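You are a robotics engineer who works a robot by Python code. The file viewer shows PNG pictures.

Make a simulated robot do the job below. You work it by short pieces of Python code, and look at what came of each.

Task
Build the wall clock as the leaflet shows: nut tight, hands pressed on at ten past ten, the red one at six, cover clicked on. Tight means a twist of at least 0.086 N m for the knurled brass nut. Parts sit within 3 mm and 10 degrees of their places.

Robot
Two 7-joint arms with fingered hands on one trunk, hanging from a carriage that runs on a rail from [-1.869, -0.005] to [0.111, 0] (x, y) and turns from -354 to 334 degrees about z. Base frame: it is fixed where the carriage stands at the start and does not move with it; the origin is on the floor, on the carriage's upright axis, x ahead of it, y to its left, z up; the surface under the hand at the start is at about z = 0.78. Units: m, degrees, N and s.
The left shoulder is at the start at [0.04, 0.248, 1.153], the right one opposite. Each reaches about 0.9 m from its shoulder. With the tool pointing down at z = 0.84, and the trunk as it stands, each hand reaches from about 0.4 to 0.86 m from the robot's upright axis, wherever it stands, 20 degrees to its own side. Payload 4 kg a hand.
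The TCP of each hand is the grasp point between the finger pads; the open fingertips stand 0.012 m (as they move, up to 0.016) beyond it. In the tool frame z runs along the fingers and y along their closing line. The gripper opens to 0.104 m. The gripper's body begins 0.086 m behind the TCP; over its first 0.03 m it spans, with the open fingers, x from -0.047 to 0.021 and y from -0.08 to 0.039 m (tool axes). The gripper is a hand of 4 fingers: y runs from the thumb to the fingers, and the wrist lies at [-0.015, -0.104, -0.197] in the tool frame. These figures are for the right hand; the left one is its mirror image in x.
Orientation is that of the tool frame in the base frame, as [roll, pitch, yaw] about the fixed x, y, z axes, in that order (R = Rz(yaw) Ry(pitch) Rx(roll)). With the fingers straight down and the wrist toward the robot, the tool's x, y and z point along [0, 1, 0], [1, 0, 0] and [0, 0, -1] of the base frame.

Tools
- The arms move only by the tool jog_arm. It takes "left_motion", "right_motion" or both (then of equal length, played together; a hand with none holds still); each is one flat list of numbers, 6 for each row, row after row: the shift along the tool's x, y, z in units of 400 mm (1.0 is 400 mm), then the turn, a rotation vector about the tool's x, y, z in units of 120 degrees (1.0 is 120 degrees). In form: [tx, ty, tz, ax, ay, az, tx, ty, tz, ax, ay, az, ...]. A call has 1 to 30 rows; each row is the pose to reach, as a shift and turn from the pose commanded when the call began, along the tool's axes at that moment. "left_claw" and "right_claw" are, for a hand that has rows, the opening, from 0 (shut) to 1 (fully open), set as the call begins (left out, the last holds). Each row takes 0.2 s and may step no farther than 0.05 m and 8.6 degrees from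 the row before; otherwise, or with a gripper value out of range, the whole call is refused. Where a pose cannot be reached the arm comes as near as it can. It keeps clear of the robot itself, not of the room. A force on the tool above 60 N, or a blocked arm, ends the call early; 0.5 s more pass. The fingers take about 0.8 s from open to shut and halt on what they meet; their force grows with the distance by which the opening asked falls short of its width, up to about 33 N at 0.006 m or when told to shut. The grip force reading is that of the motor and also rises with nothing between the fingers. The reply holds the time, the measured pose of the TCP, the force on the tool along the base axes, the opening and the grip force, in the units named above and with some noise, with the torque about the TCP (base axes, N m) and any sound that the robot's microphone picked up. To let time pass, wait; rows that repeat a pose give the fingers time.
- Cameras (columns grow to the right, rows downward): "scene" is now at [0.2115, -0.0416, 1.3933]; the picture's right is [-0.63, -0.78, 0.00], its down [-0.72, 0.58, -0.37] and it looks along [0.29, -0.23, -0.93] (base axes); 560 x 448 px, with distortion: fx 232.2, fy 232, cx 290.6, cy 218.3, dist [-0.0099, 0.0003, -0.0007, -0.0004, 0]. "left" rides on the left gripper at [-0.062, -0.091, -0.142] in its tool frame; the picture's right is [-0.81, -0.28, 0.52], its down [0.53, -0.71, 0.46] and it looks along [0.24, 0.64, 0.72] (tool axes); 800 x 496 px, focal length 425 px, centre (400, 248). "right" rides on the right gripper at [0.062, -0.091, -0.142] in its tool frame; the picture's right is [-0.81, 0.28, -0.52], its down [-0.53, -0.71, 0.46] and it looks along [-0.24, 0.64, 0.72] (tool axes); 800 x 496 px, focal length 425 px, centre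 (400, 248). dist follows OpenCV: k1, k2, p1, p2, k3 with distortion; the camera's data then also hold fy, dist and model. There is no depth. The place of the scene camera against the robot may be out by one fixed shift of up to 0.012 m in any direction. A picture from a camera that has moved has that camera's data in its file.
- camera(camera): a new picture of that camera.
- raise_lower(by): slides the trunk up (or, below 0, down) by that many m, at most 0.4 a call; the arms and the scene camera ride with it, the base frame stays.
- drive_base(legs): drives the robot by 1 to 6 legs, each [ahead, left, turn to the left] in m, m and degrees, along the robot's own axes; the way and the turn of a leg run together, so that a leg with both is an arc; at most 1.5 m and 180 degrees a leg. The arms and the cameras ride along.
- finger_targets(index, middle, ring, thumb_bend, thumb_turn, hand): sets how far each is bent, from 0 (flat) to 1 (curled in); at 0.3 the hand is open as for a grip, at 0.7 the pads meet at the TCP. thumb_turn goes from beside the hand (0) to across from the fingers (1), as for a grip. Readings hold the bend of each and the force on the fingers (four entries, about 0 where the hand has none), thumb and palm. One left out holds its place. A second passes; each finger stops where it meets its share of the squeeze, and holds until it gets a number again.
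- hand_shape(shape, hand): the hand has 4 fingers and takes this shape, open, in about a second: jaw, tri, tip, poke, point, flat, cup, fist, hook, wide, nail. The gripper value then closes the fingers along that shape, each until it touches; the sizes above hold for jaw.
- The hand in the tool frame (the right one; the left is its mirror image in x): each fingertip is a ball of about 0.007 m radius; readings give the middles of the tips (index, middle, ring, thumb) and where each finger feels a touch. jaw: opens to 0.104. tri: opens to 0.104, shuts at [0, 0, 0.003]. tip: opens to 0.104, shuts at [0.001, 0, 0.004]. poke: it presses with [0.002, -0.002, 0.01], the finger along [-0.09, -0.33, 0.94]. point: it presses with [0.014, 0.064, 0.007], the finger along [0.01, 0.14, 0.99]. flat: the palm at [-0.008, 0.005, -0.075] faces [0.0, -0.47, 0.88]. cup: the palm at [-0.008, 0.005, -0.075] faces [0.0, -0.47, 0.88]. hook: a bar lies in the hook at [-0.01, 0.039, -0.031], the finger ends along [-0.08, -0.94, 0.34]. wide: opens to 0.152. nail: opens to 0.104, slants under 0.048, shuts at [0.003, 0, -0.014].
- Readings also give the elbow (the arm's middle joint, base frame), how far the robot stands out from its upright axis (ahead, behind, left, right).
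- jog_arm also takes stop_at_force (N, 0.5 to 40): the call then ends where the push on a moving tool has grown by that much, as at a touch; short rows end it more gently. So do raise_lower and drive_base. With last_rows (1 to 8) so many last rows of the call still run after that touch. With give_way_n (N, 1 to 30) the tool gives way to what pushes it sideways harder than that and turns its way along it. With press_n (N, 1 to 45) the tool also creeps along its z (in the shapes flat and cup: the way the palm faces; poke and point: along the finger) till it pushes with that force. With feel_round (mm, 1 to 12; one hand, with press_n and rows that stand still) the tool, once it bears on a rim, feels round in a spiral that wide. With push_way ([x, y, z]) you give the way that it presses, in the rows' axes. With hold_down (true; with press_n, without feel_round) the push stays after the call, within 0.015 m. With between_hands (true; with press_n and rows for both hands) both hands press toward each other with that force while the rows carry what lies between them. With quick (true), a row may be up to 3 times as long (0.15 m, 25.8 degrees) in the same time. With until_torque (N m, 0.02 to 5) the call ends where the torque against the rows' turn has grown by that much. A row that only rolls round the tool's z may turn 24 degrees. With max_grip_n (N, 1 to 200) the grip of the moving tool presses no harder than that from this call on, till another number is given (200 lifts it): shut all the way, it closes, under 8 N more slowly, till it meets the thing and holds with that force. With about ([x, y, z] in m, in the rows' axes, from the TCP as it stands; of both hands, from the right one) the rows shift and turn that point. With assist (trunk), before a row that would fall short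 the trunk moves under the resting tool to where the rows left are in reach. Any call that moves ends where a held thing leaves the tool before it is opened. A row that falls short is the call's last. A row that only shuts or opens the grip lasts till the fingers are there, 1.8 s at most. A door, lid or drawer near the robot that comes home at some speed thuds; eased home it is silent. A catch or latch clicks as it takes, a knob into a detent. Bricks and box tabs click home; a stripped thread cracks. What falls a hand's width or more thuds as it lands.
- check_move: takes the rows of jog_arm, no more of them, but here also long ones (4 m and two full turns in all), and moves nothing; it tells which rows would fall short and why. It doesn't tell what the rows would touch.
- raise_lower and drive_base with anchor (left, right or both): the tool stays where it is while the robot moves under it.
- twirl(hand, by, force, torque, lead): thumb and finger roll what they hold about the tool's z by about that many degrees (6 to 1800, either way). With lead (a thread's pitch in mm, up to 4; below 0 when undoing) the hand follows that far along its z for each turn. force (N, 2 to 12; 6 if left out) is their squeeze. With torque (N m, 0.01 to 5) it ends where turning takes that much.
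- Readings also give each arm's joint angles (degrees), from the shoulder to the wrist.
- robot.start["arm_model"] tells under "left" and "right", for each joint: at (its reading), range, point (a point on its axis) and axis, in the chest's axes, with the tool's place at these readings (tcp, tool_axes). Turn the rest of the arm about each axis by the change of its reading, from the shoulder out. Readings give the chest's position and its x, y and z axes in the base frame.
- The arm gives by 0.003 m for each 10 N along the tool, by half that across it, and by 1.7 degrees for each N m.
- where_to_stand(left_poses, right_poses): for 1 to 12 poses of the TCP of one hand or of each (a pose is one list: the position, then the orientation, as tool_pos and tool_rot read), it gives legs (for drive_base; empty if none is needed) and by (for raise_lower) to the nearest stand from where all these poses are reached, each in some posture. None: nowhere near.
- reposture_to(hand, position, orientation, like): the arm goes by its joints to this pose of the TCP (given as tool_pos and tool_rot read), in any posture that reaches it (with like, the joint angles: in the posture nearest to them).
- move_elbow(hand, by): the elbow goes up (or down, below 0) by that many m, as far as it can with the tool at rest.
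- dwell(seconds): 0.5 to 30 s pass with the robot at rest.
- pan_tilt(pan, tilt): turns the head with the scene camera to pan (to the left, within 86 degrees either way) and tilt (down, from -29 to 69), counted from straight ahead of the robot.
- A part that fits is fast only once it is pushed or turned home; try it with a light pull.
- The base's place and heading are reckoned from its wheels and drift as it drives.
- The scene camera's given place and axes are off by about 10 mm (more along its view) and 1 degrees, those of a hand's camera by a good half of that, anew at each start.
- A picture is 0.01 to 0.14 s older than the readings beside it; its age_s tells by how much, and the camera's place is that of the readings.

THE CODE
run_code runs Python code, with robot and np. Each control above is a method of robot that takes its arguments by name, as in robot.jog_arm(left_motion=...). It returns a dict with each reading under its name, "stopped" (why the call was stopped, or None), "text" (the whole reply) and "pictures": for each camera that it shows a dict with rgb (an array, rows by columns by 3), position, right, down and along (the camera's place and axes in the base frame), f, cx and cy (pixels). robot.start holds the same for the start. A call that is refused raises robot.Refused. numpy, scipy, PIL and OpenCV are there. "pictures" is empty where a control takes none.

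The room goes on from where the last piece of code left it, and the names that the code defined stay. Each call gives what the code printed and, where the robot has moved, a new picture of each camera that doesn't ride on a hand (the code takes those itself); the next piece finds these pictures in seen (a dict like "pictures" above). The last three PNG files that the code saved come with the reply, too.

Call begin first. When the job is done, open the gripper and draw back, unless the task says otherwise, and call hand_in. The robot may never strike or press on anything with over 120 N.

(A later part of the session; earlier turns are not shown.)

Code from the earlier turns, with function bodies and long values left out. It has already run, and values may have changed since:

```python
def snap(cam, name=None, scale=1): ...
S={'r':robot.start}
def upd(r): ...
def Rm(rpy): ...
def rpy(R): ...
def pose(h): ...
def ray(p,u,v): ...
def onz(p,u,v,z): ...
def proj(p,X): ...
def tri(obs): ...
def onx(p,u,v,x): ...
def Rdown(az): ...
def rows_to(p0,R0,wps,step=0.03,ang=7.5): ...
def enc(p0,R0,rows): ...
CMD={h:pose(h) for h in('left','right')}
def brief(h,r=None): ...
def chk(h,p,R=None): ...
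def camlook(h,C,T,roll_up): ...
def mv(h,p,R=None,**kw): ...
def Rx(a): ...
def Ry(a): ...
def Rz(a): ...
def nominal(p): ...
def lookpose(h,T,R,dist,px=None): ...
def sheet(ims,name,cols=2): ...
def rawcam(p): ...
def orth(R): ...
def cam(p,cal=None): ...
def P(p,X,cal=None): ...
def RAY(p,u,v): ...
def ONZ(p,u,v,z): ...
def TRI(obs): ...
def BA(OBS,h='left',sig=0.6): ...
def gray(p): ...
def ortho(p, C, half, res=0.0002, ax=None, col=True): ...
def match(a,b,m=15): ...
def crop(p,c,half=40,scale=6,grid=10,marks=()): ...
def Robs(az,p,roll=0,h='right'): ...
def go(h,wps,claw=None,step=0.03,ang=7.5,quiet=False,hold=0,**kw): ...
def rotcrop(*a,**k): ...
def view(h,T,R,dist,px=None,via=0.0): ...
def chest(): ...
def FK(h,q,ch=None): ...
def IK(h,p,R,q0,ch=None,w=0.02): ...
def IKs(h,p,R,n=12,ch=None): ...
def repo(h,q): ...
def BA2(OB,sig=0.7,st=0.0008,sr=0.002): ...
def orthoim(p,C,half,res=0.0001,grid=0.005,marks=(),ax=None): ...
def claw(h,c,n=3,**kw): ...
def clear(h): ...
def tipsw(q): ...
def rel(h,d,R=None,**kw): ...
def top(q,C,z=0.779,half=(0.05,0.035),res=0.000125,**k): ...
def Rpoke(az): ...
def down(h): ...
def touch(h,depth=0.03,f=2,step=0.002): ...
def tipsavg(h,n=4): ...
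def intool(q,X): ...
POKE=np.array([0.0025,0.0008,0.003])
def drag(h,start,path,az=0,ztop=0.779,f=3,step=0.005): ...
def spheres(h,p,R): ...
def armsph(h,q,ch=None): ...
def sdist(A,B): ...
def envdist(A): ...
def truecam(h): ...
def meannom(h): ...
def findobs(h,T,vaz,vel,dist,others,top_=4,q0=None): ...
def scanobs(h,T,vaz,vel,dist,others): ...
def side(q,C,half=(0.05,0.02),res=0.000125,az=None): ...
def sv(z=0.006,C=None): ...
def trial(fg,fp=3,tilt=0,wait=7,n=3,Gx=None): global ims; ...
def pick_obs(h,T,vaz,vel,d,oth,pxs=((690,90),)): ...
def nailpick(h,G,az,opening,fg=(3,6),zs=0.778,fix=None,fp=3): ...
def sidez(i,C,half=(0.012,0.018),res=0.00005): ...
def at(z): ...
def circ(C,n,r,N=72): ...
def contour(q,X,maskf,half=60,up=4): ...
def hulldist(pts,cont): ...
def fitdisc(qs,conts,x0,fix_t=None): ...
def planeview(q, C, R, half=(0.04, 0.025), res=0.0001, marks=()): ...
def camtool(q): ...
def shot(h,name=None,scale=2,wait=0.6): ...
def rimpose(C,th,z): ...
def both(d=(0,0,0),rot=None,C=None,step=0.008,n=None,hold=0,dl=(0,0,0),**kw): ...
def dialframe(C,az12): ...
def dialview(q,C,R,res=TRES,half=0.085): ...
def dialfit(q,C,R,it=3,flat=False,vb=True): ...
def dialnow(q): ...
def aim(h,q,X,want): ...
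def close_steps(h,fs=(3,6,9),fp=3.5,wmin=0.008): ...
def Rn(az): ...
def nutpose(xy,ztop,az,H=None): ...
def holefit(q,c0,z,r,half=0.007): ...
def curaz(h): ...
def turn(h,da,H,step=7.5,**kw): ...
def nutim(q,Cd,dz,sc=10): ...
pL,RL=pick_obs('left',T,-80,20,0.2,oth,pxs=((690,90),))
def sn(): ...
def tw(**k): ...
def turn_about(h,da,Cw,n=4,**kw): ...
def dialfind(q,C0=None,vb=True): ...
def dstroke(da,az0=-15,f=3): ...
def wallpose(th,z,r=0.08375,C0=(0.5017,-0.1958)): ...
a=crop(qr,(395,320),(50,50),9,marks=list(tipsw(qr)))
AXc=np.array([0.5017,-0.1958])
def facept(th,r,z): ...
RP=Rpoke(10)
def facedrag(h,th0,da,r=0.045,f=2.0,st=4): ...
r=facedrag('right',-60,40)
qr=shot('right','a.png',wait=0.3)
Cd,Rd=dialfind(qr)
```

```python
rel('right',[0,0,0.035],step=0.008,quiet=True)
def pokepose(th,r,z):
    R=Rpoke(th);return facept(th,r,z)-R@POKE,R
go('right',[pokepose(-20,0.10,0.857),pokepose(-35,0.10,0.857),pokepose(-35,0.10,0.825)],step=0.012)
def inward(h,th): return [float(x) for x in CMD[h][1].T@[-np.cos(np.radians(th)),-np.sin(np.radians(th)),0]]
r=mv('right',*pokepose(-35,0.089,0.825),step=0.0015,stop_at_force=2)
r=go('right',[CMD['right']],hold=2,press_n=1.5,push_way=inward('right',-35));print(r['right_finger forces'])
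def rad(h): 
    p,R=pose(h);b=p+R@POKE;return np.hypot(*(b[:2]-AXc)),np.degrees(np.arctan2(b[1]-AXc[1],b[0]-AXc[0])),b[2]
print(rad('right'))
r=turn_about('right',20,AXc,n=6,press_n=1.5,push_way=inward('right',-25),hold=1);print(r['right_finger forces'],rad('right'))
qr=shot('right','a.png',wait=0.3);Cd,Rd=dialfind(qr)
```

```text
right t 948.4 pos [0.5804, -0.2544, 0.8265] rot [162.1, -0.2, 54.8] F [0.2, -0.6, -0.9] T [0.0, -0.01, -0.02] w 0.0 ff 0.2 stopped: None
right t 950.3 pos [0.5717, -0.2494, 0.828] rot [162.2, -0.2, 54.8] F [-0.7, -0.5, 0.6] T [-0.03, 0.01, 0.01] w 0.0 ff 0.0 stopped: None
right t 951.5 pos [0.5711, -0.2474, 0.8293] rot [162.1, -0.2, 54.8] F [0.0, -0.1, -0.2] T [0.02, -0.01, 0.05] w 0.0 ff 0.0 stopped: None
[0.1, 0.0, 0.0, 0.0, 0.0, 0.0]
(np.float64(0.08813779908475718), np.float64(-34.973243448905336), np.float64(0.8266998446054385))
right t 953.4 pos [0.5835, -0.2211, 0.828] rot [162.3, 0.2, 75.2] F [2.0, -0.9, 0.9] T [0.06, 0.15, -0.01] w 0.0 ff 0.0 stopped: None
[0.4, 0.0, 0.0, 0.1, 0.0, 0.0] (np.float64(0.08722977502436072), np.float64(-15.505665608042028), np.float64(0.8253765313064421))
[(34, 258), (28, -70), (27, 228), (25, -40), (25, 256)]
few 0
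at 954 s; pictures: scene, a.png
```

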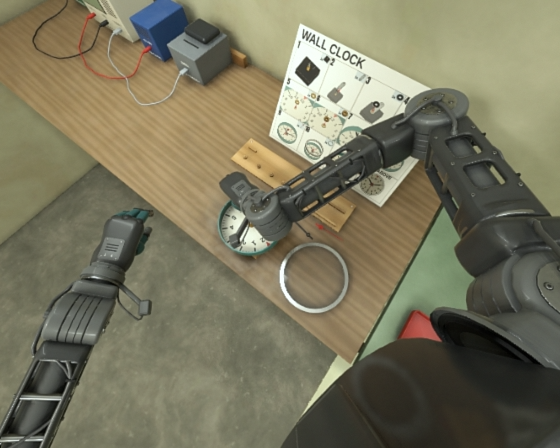

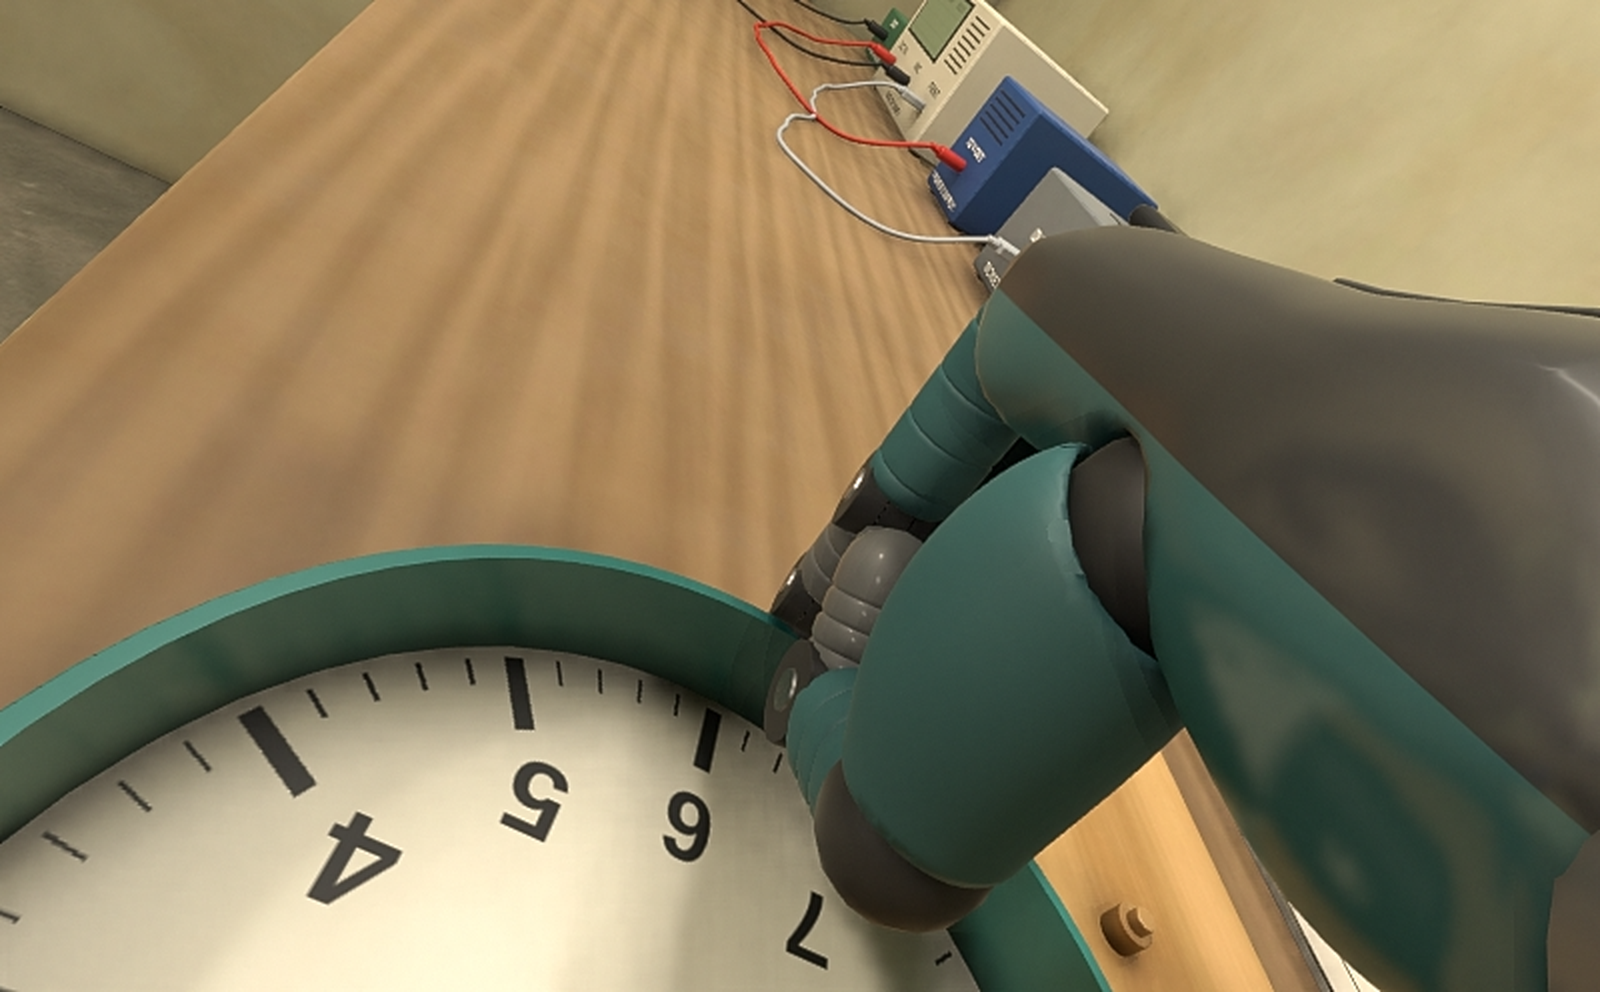

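```python
X=ONZ(qr,355,370,0.811);print(X,np.degrees(np.arctan2(X[1]-AXc[1],X[0]-AXc[0]))+180)
Cd,Rd=dialfit(qr,*dialframe([0.5017,-0.195,0.811],np.degrees(np.arctan2(X[1]-AXc[1],X[0]-AXc[0]))+180),flat=True)
r=upd(robot.dwell(seconds=1.0));print([l for l in r['text'].split('\n') if l.startswith('right_')])
```

```text
[ 0.5699 -0.213   0.811 ] 165.85214194675507
dial [ 0.4987 -0.1957  0.811 ] 12 at az 166.7 normal [0. 0.] n 4 rms 0.09
['right_tool_pos: [0.5836, -0.2209, 0.8279]', 'right_tool_rot: [162.3, 0.1, 75.1]', 'right_contact_force: [3.6, -0.9, 1.5]', 'right_mean force: [4.16, -1.23, 1.68]', 'right_ft_torque: [0.03, 0.08, -0.02]', 'right_grip_width: 0.0', 'right_finger_force: 0.0', 'right_shape: poke', 'right_bend: [0.7, 0.92, 0.95, 1.0, 1.0]', 'right_finger forces: [0.3, 0.0, 0.0, 0.0, 0.0, 0.0]', 'right_fingertips: [[0.002, 0.0023, 0.0035], [-0.0095, -0.0031, -0.0455], [-0.0252, -0.0072, -0.0546], [0.0064, -0.0019, -0.0406]]', 'right_touch: [[0.0026, -0.0007, -0.0022], -, -, -]', 'right_joint angles: [74.1, 43.2, -100.0, 122.2, 12.9, -78.5, 95.3]', 'right_elbow: [0.2725, -0.5023, 1.0619]']
at 959 s; pictures: scene
```

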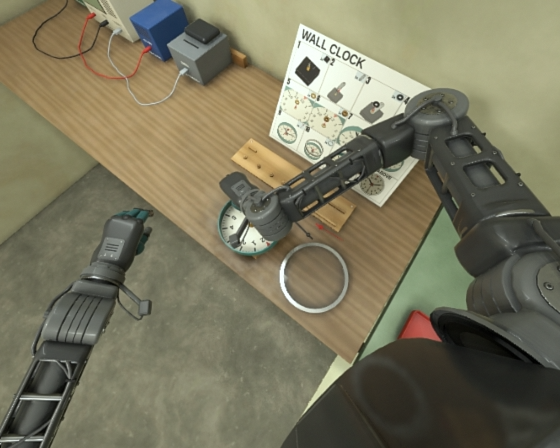

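```python
a0=np.degrees(np.arctan2(Rd[1,1],Rd[0,1]))
r=turn_about('right',30,AXc,n=14,press_n=2.5,push_way=inward('right',-5),hold=1);print(r['right_finger forces'],rad('right'))
qr=shot('right','a.png',wait=0.3)
def dialscan(q,a0,span=40,C0=(0.5005,-0.1955,0.811)):
    import io,contextlib
    for a in sorted(np.arange(a0-span,a0+span+1,8),key=lambda a:abs(a-a0)):
        s=io.StringIO()
        with contextlib.redirect_stdout(s): Cc,Rc=dialfit(q,*dialframe(C0,a),flat=True)
        if 'few' not in s.getvalue(): print(s.getvalue().strip());return Cc,Rc
    print('not found');return np.array(C0),dialframe(C0,a0)[1]
Cd,Rd=dialscan(qr,a0+20)
```

```text
right t 965.9 pos [0.5847, -0.1753, 0.8287] rot [162.1, 0.2, 105.1] F [3.5, 1.1, 2.4] T [0.05, 0.09, 0.0] w 0.0 ff 0.0 stopped: None
[0.3, 0.0, 0.1, 0.1, 0.1, 0.0] (np.float64(0.08716042408307592), np.float64(15.534645846640561), np.float64(0.8260823913483624))
not found
at 967 s; pictures: scene, a.png
```

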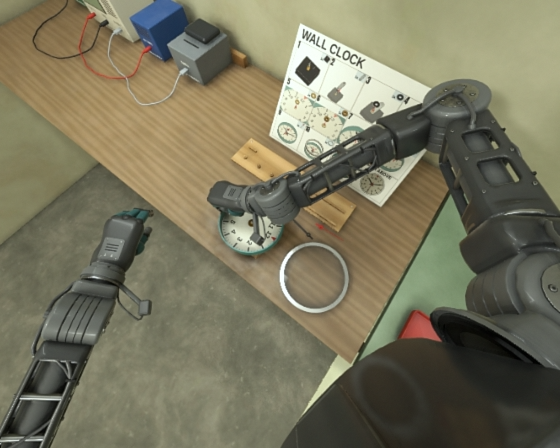

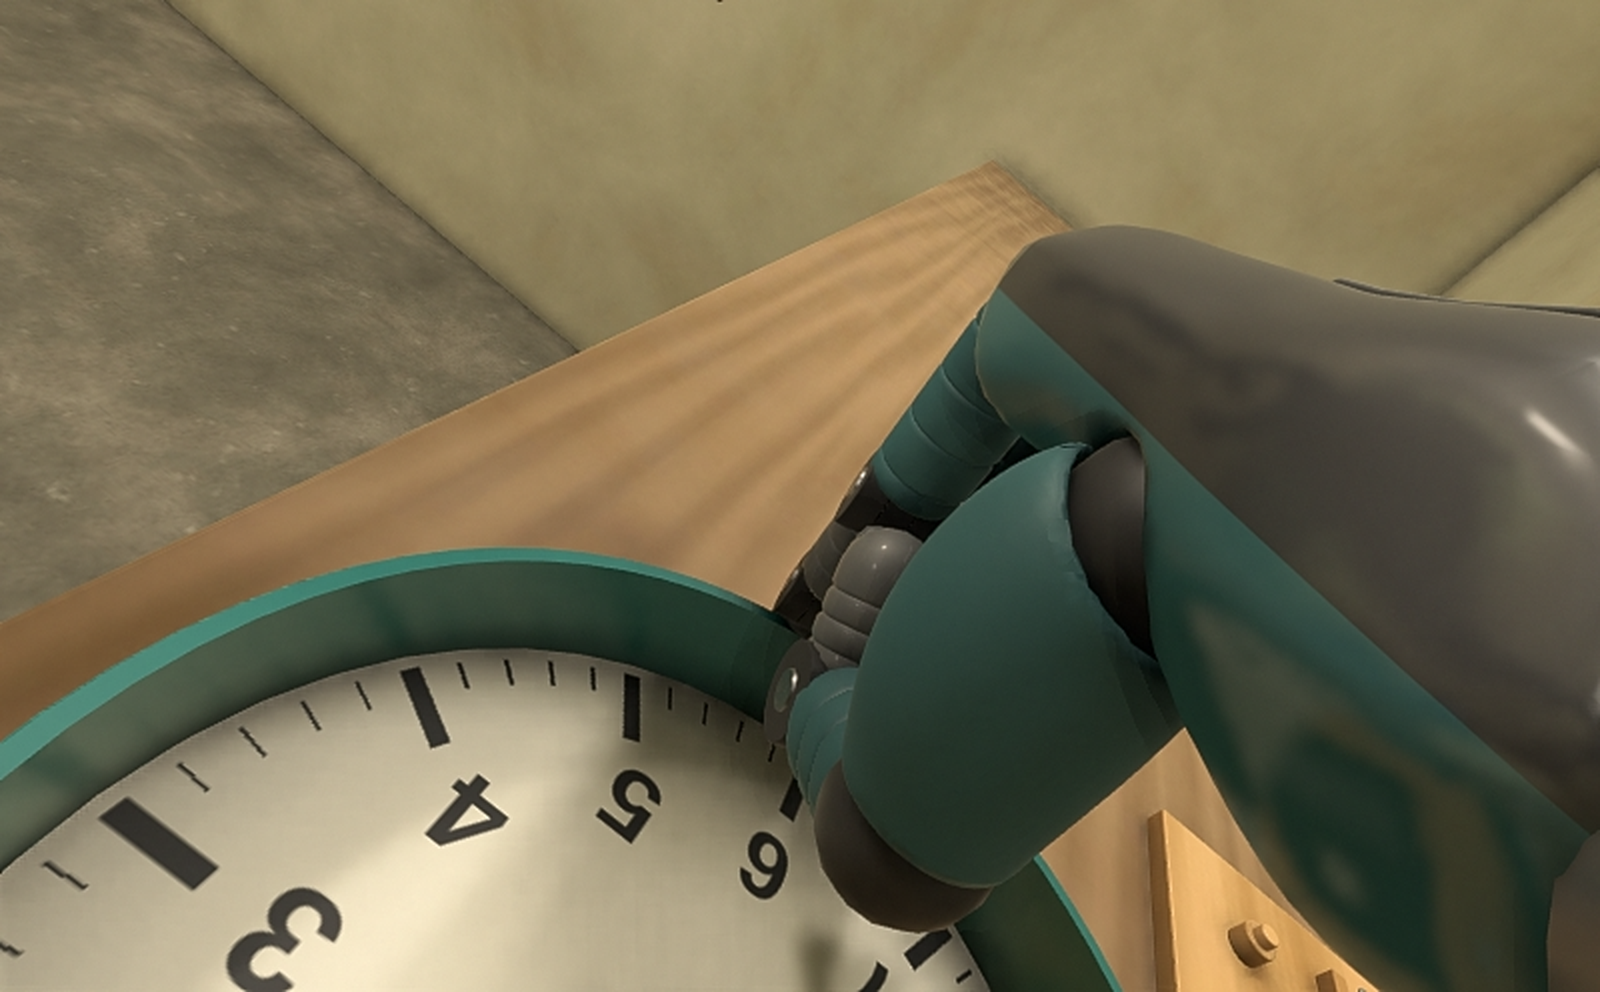

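```python
def tickaz(q,u,v,n):
    X=ONZ(q,u,v,0.811);return np.degrees(np.arctan2(X[1]-AXc[1],X[0]-AXc[0]))+30*n
a0=tickaz(qr,316,355,5);print(a0)
r=turn_about('right',40,AXc,n=5,ang=8.5,press_n=2.5,push_way=inward('right',30),hold=0);print(r['right_finger forces'],rad('right'))
qr=shot('right','a.png',wait=0.3)
```

```text
182.5360336478605
right t 971.9 pos [0.5453, -0.1317, 0.83] rot [161.9, 0.0, 145.0] F [4.9, 6.8, 8.9] T [0.51, -0.15, 0.02] w 0.0 ff 0.1 stopped: None
[0.0, 0.0, 0.1, 0.0, 0.0, 0.0] (np.float64(0.07928758846225044), np.float64(57.567085689930714), np.float64(0.8273969939488212))
at 973 s; pictures: scene, a.png
```

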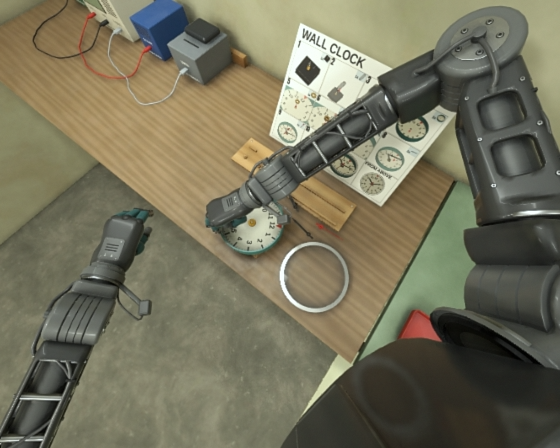

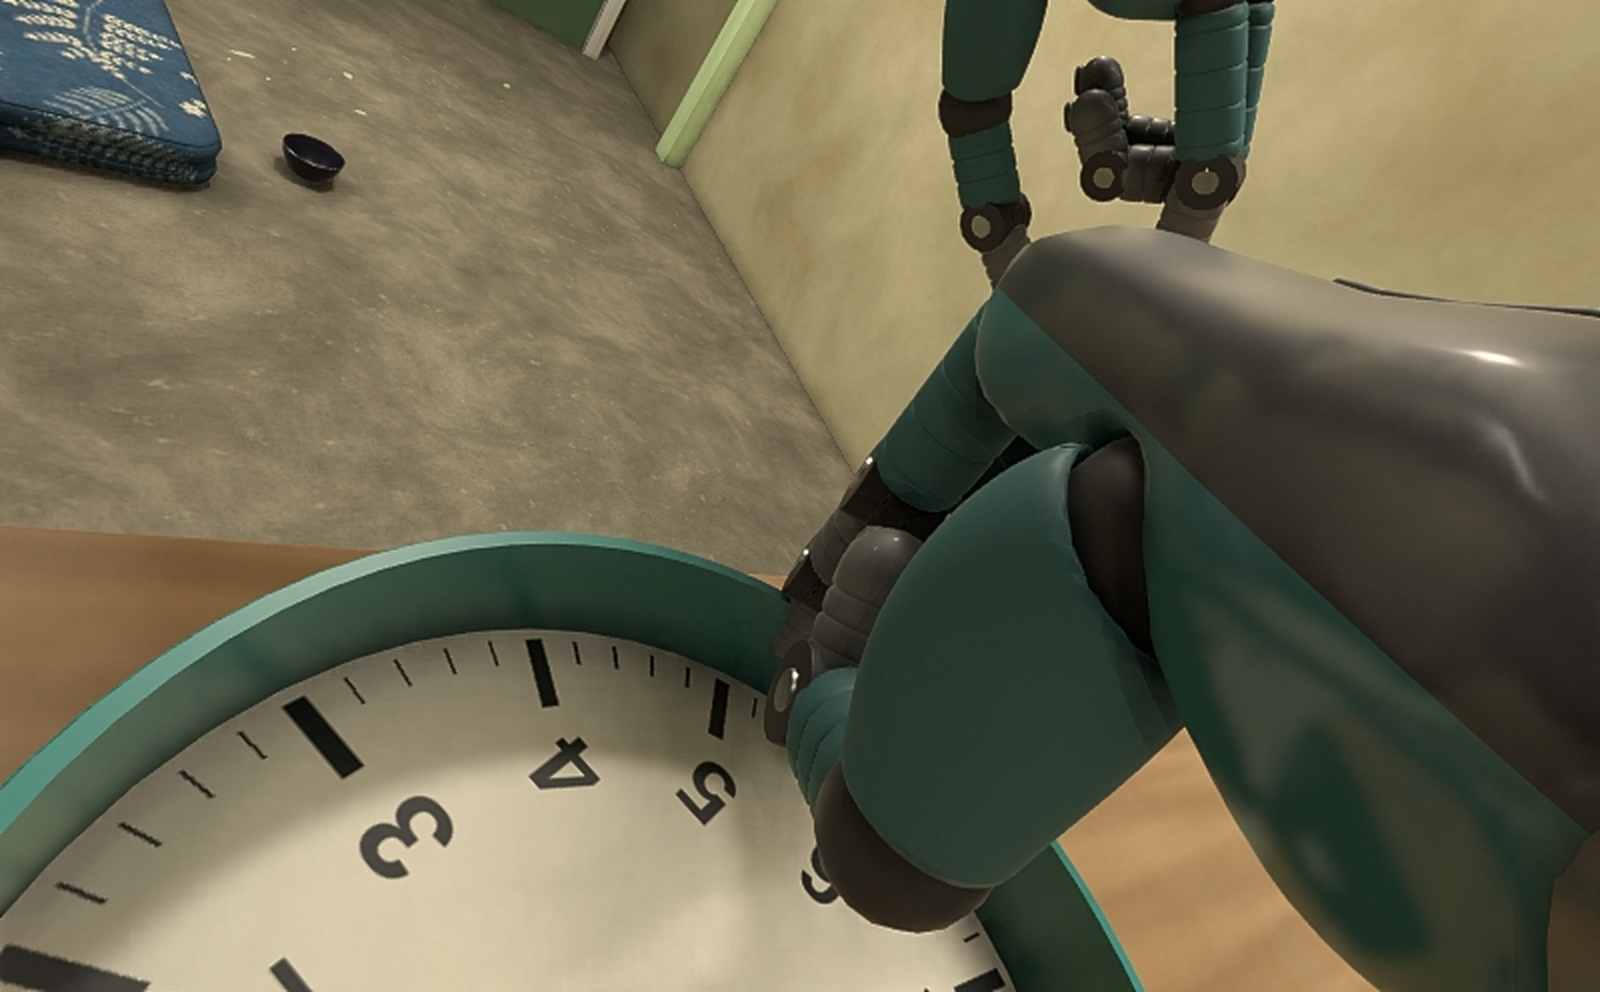

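```python
u=np.array([np.cos(np.radians(57)),np.sin(np.radians(57)),0])
rel('right',0.022*u,step=0.005)
rel('right',[0,0,0.035],step=0.012,quiet=True)
clear('right')
go('right',[(facept(0,0.0,0.87),Rdown(30)),(np.array([0.52,-0.24,0.865]),Rdown(15))],step=0.02)
qr=shot('right','a.png',wait=0.4);Cd,Rd=dialfind(qr)
clear('right')
```

```text
right t 977.9 pos [0.5564, -0.1155, 0.8269] rot [162.1, 0.0, 144.9] F [-0.6, 0.6, 0.8] T [0.01, 0.0, -0.02] w 0.0 ff 0.0 stopped: None
right q [109.2, 37.8, -131.8, 115.0, 48.6, -3.0, 45.0] elbow [ 0.292 -0.487  1.209] leaflet dist 0.249 min z 1.019
right t 981.0 pos [0.5179, -0.2421, 0.8638] rot [-179.8, 0.1, 104.6] F [-1.0, 0.2, 0.6] T [-0.02, 0.01, -0.01] w 0.0 ff 0.1 stopped: None
[(91, 210), (83, 208), (67, 212), (58, 180), (50, 182)]
dial [ 0.4999 -0.1948  0.811 ] 12 at az -149.4 normal [0.26 0.24] n 12 rms 0.05
right q [109.6, 54.0, -125.1, 128.0, 52.2, -45.2, 62.7] elbow [ 0.22  -0.54   1.194] leaflet dist 0.207 min z 1.062
at 982 s; pictures: scene, a.png
```

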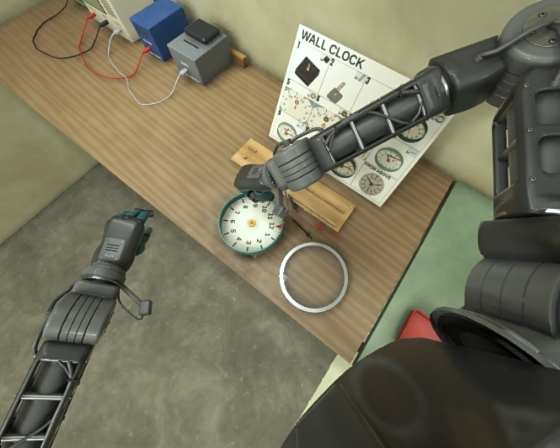

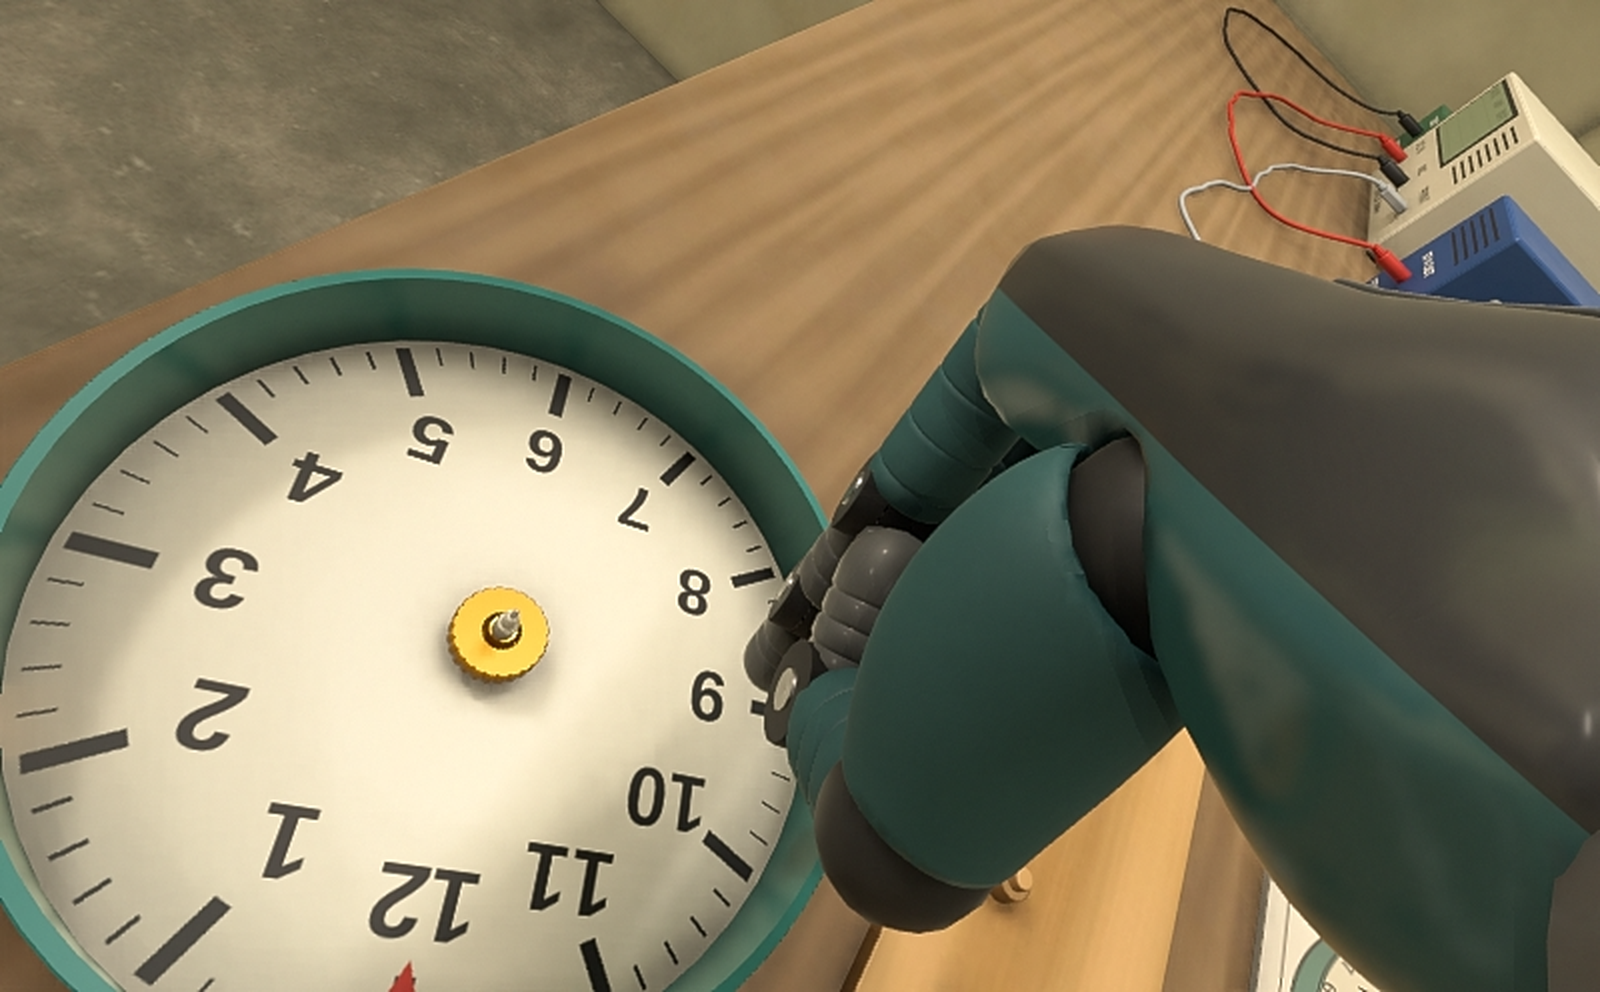

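```python
upd(robot.move_elbow(hand='right',by=-0.08));CMD['right']=pose('right')
upd(robot.hand_shape(shape='tip',hand='right'))
claw('right',0.056/0.104,n=4,max_grip_n=10)
tp=np.array(S['r']['right_fingertips']);MID=(tp[0]+tp[3])/2
R=Rdown(-15)@Rx(-0.9)
go('right',[(np.r_[AXc,0.862]-R@MID,R),(np.r_[AXc,0.83]-R@MID,R)],step=0.015,quiet=True)
def daz(R): return np.degrees(np.arctan2(R[1,1],R[0,1]))
def dstroke(da,az0=-15,f=2,st=8):
    R=Rdown(az0)@Rx(-0.9);a0=curaz('right')
    if abs(az0-a0)>2: turn('right',az0-a0,MID,quiet=True)
    mv('right',np.r_[0.5020,-0.1962,0.8105+0.007+0.008]-R@MID,R,step=0.005,quiet=True)
    touch('right',0.009,f=2.2,step=0.0015)
    r=go('right',[CMD['right']],hold=1,press_n=f,push_way=down('right'),quiet=True)
    r=turn('right',da,MID,step=st,press_n=f,push_way=down('right'),hold=1)
    rel('right',[0,0,0.008],step=0.003,quiet=True)
    qr=shot('right','a.png',wait=0.3);return dialfind(qr)
Cd,Rd=dstroke(72)
```

```text
!! ["stopped in row 6 (right hand): the force on the tool changed by as much as was asked; the commanded pose now lies on the row's line, as far along as the tool got"]
right t 990.2 pos [0.5043, -0.1959, 0.8254] rot [179.0, -0.1, 75.1] F [0.3, -0.7, 1.1] T [-0.01, 0.02, -0.02] w 0.0562 ff 0.0 stopped: True
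right t 993.4 pos [0.5037, -0.1944, 0.8236] rot [179.3, -0.2, 147.0] F [-0.1, -0.7, 3.1] T [-0.1, 0.11, -0.03] w 0.0562 ff 0.1 stopped: None
[(81, 218), (61, 220), (32, 216), (29, 248), (26, -80)]
dial [ 0.501  -0.1955  0.8109] 12 at az -141.4 normal [0.05 0.13] n 6 rms 0.02
at 995 s; pictures: scene, a.png
```

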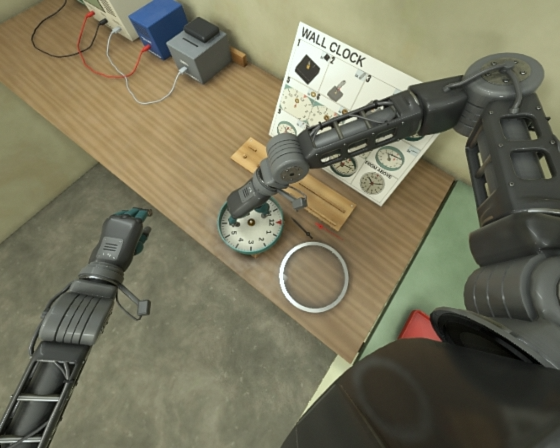

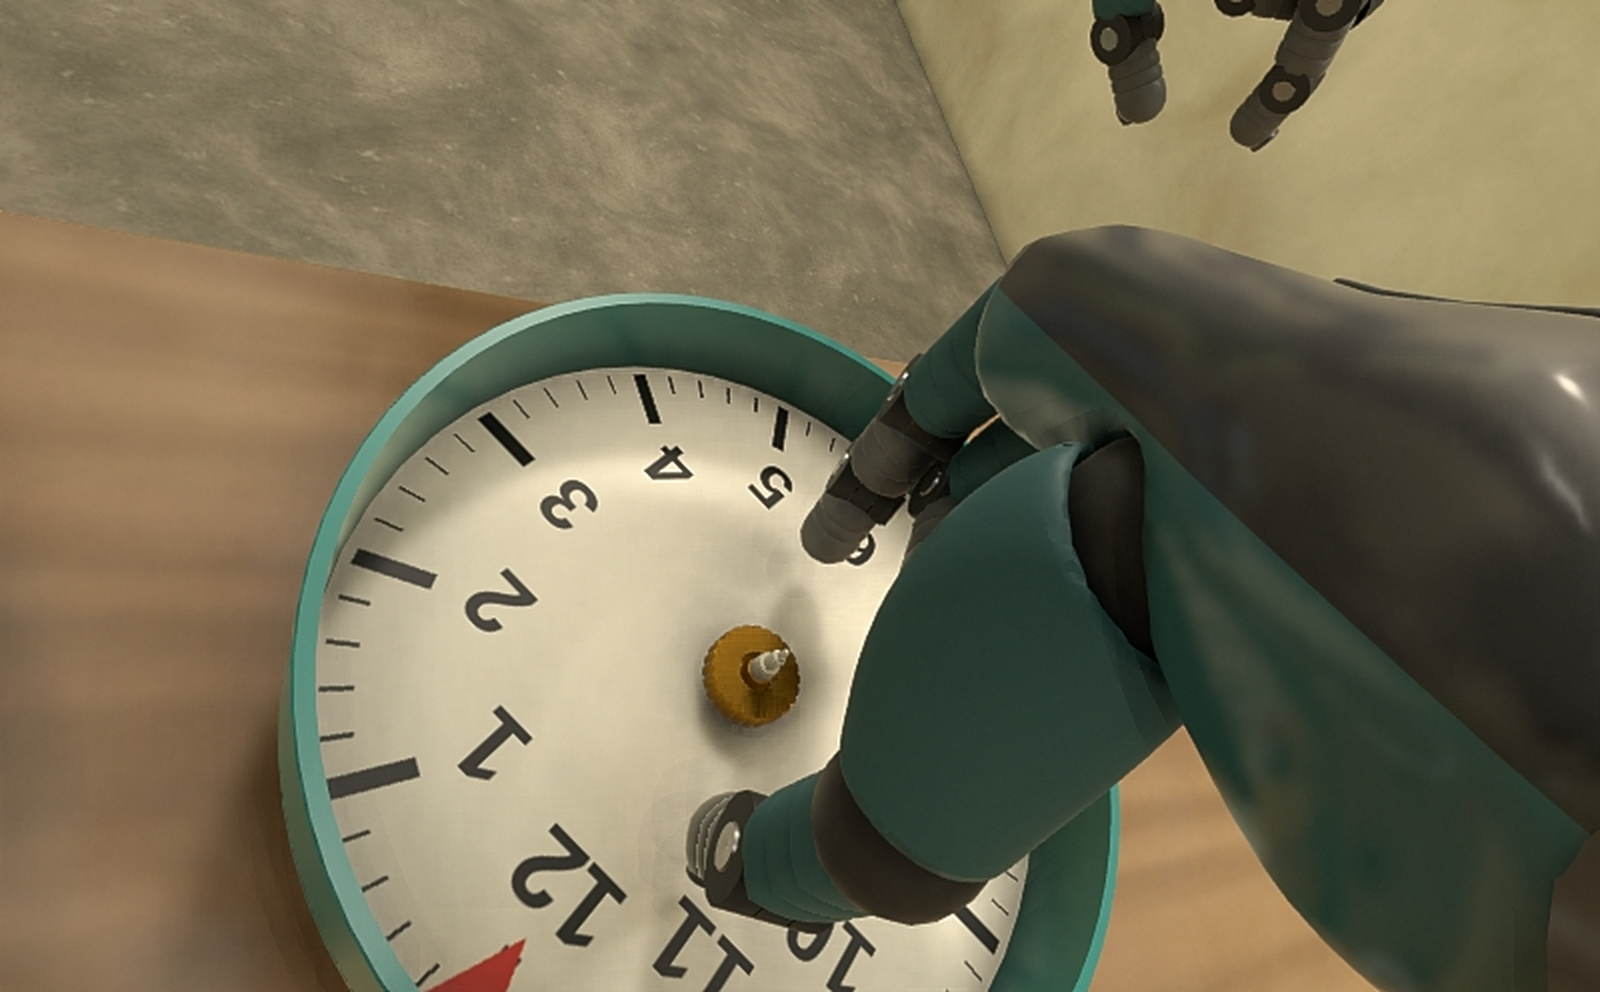

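```python
def dstroke(da,az0=-15,f=3,st=5,roll=-0.3):
    R=Rdown(az0)@Rx(roll);a0=curaz('right')
    if abs(az0-a0)>2: turn('right',az0-a0,MID,quiet=True)
    mv('right',np.r_[0.5020,-0.1962,0.8105+0.007+0.008]-R@MID,R,step=0.005,quiet=True)
    touch('right',0.009,f=2.2,step=0.0015)
    r=go('right',[CMD['right']],hold=2,press_n=f,push_way=down('right'));print(pose('right')[1].T@r['right_ft_torque'])
    r=turn('right',da,MID,step=st,press_n=f,push_way=down('right'),hold=1);print(pose('right')[1].T@r['right_ft_torque'])
    rel('right',[0,0,0.008],step=0.003,quiet=True)
    qr=shot('right','a.png',wait=0.3);return dialfind(qr)
Cd,Rd=dstroke(72)
```

```text
!! ["stopped in row 6 (right hand): the force on the tool changed by as much as was asked; the commanded pose now lies on the row's line, as far along as the tool got"]
right t 999.6 pos [0.5017, -0.1979, 0.8239] rot [179.3, -0.2, 75.0] F [1.0, -0.5, -0.7] T [0.03, -0.02, -0.03] w 0.0562 ff 0.0 stopped: True
right t 1000.5 pos [0.503, -0.1991, 0.8233] rot [179.3, -0.2, 75.0] F [1.8, 0.3, 2.2] T [-0.01, 0.12, 0.0] w 0.0564 ff 0.0 stopped: None
[ 0.1133 -0.0407 -0.0001]
right t 1004.2 pos [0.5028, -0.1985, 0.8228] rot [179.6, -0.5, 147.2] F [-0.7, 0.0, 4.6] T [-0.01, 0.0, -0.03] w 0.0556 ff 0.0 stopped: None
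[ 0.0081 -0.0056  0.03  ]
[(43, 242), (35, 244), (28, -88), (20, 240), (20, 58)]
dial [ 0.5004 -0.1944  0.8113] 12 at az -116.7 normal [-0.18  0.19] n 7 rms 0.06
at 1006 s; pictures: scene, a.png
```

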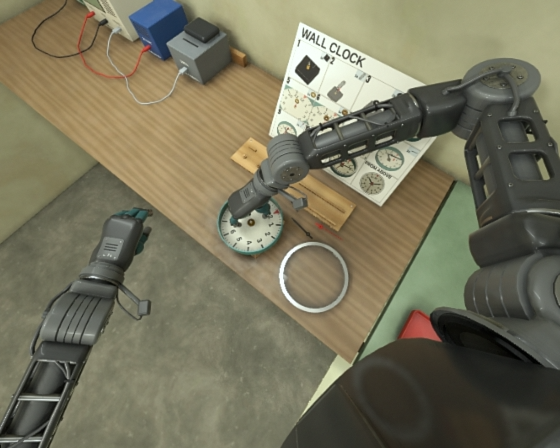

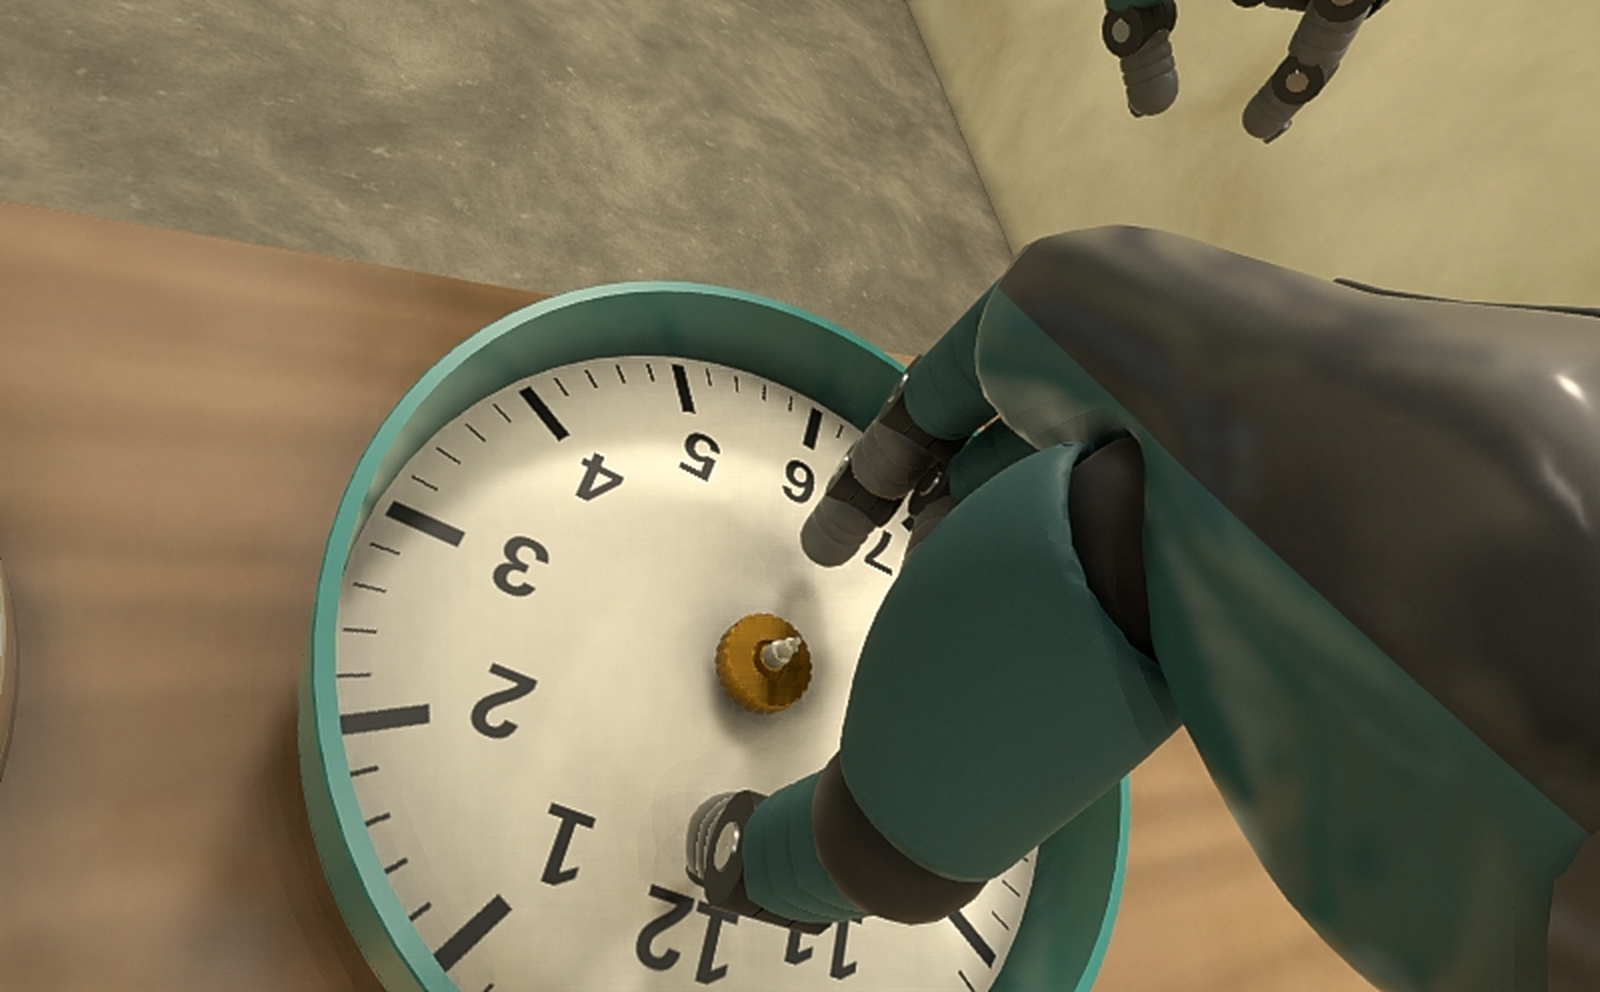

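```python
Cd,Rd=dstroke(75,roll=-0.1)
```

```text
!! ["stopped in row 6 (right hand): the force on the tool changed by as much as was asked; the commanded pose now lies on the row's line, as far along as the tool got"]
right t 1010.4 pos [0.5015, -0.1955, 0.8232] rot [179.8, -0.2, 74.6] F [-0.8, -0.3, 2.8] T [0.04, -0.05, -0.01] w 0.0556 ff 0.1 stopped: True
right t 1011.4 pos [0.5026, -0.195, 0.8228] rot [179.7, -0.4, 74.7] F [0.7, 0.4, 4.2] T [-0.02, 0.02, -0.05] w 0.0556 ff 0.0 stopped: None
[ 0.0137 -0.0248  0.05  ]
right t 1015.1 pos [0.5011, -0.1944, 0.824] rot [179.6, -0.3, 149.9] F [0.3, 0.0, 1.2] T [-0.06, 0.06, 0.0] w 0.0557 ff 0.0 stopped: None
[0.082  0.0218 0.0006]
[(60, -86), (43, -88), (31, -58), (29, 244), (28, -56)]
dial [ 0.5017 -0.194   0.8111] 12 at az -85.8 normal [-0.2   0.17] n 5 rms 0.03
at 1017 s; pictures: scene, a.png
```

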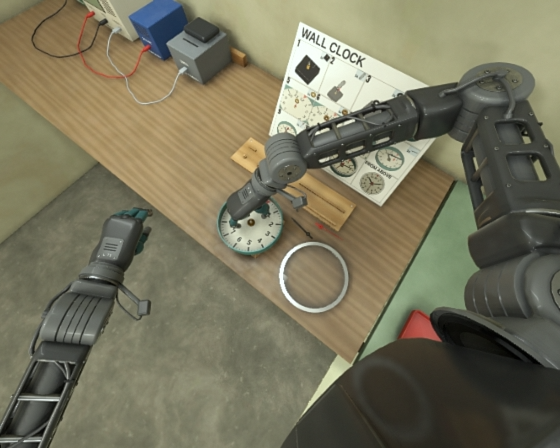

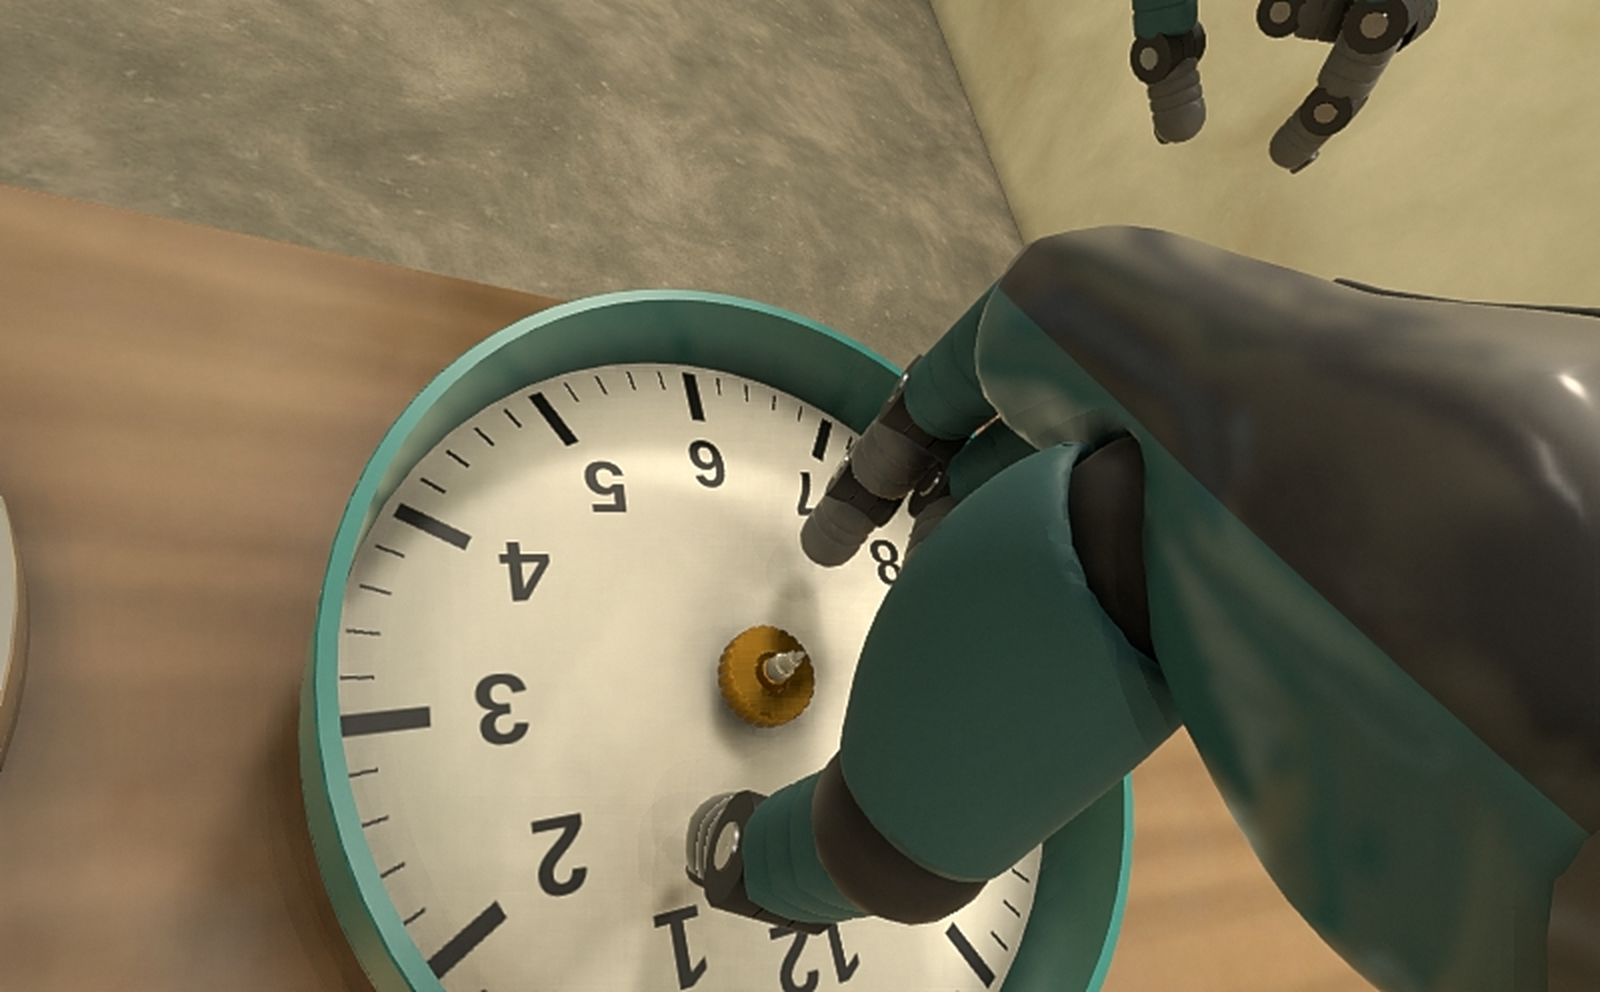

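```python
rel('right',[0,0,0.012],step=0.006,quiet=True)
turn('right',20-curaz('right'),MID,quiet=True)
upd(robot.hand_shape(shape='nail',hand='right'))
claw('right',0.026/0.104,n=4,max_grip_n=10)
go('left',[(pL+[0.02,0.03,0.03],RL),(pL,RL)],step=0.02,quiet=True)
mv('right',*nutpose([0.5020,-0.1962],0.8265,20),step=0.008)
qr=shot('right',wait=0.4);Cd,Rd=dialfit(qr,Cd,Rd)
d=aim('right',qr,Cd+[0,0,0.007],(0.0024,-0.0006))
rel('right',d+[0,0,-0.008],step=0.003)
qr=shot('right',wait=0.4);Cd,Rd=dialfit(qr,Cd,Rd);print(intool(qr,Cd+[0,0,0.0073]))
ims=[];ql=sn();sheet(ims,'a.png',1)
nutim(qr,Cd,0.0068).save('b.png')
```

```text
right t 1025.8 pos [0.5017, -0.1981, 0.8157] rot [178.8, -0.3, 110.0] F [0.1, 0.0, 0.4] T [0.02, 0.03, 0.01] w 0.0264 ff 0.1 stopped: None
dial [ 0.5008 -0.1946  0.8112] 12 at az -85.8 normal [-0.21  0.21] n 6 rms 0.06
shift [-0.1459  2.5435  0.    ]
right t 1027.1 pos [0.5043, -0.1962, 0.8094] rot [178.8, -0.3, 110.0] F [0.3, 0.6, 0.5] T [-0.01, -0.01, 0.01] w 0.0264 ff 0.0 stopped: None
dial [ 0.5022 -0.1959  0.811 ] 12 at az -85.7 normal [-0.29  0.14] n 6 rms 0.06
[ 0.0024 -0.0015 -0.0097]
at 1028 s; pictures: scene, a.png, b.png
```

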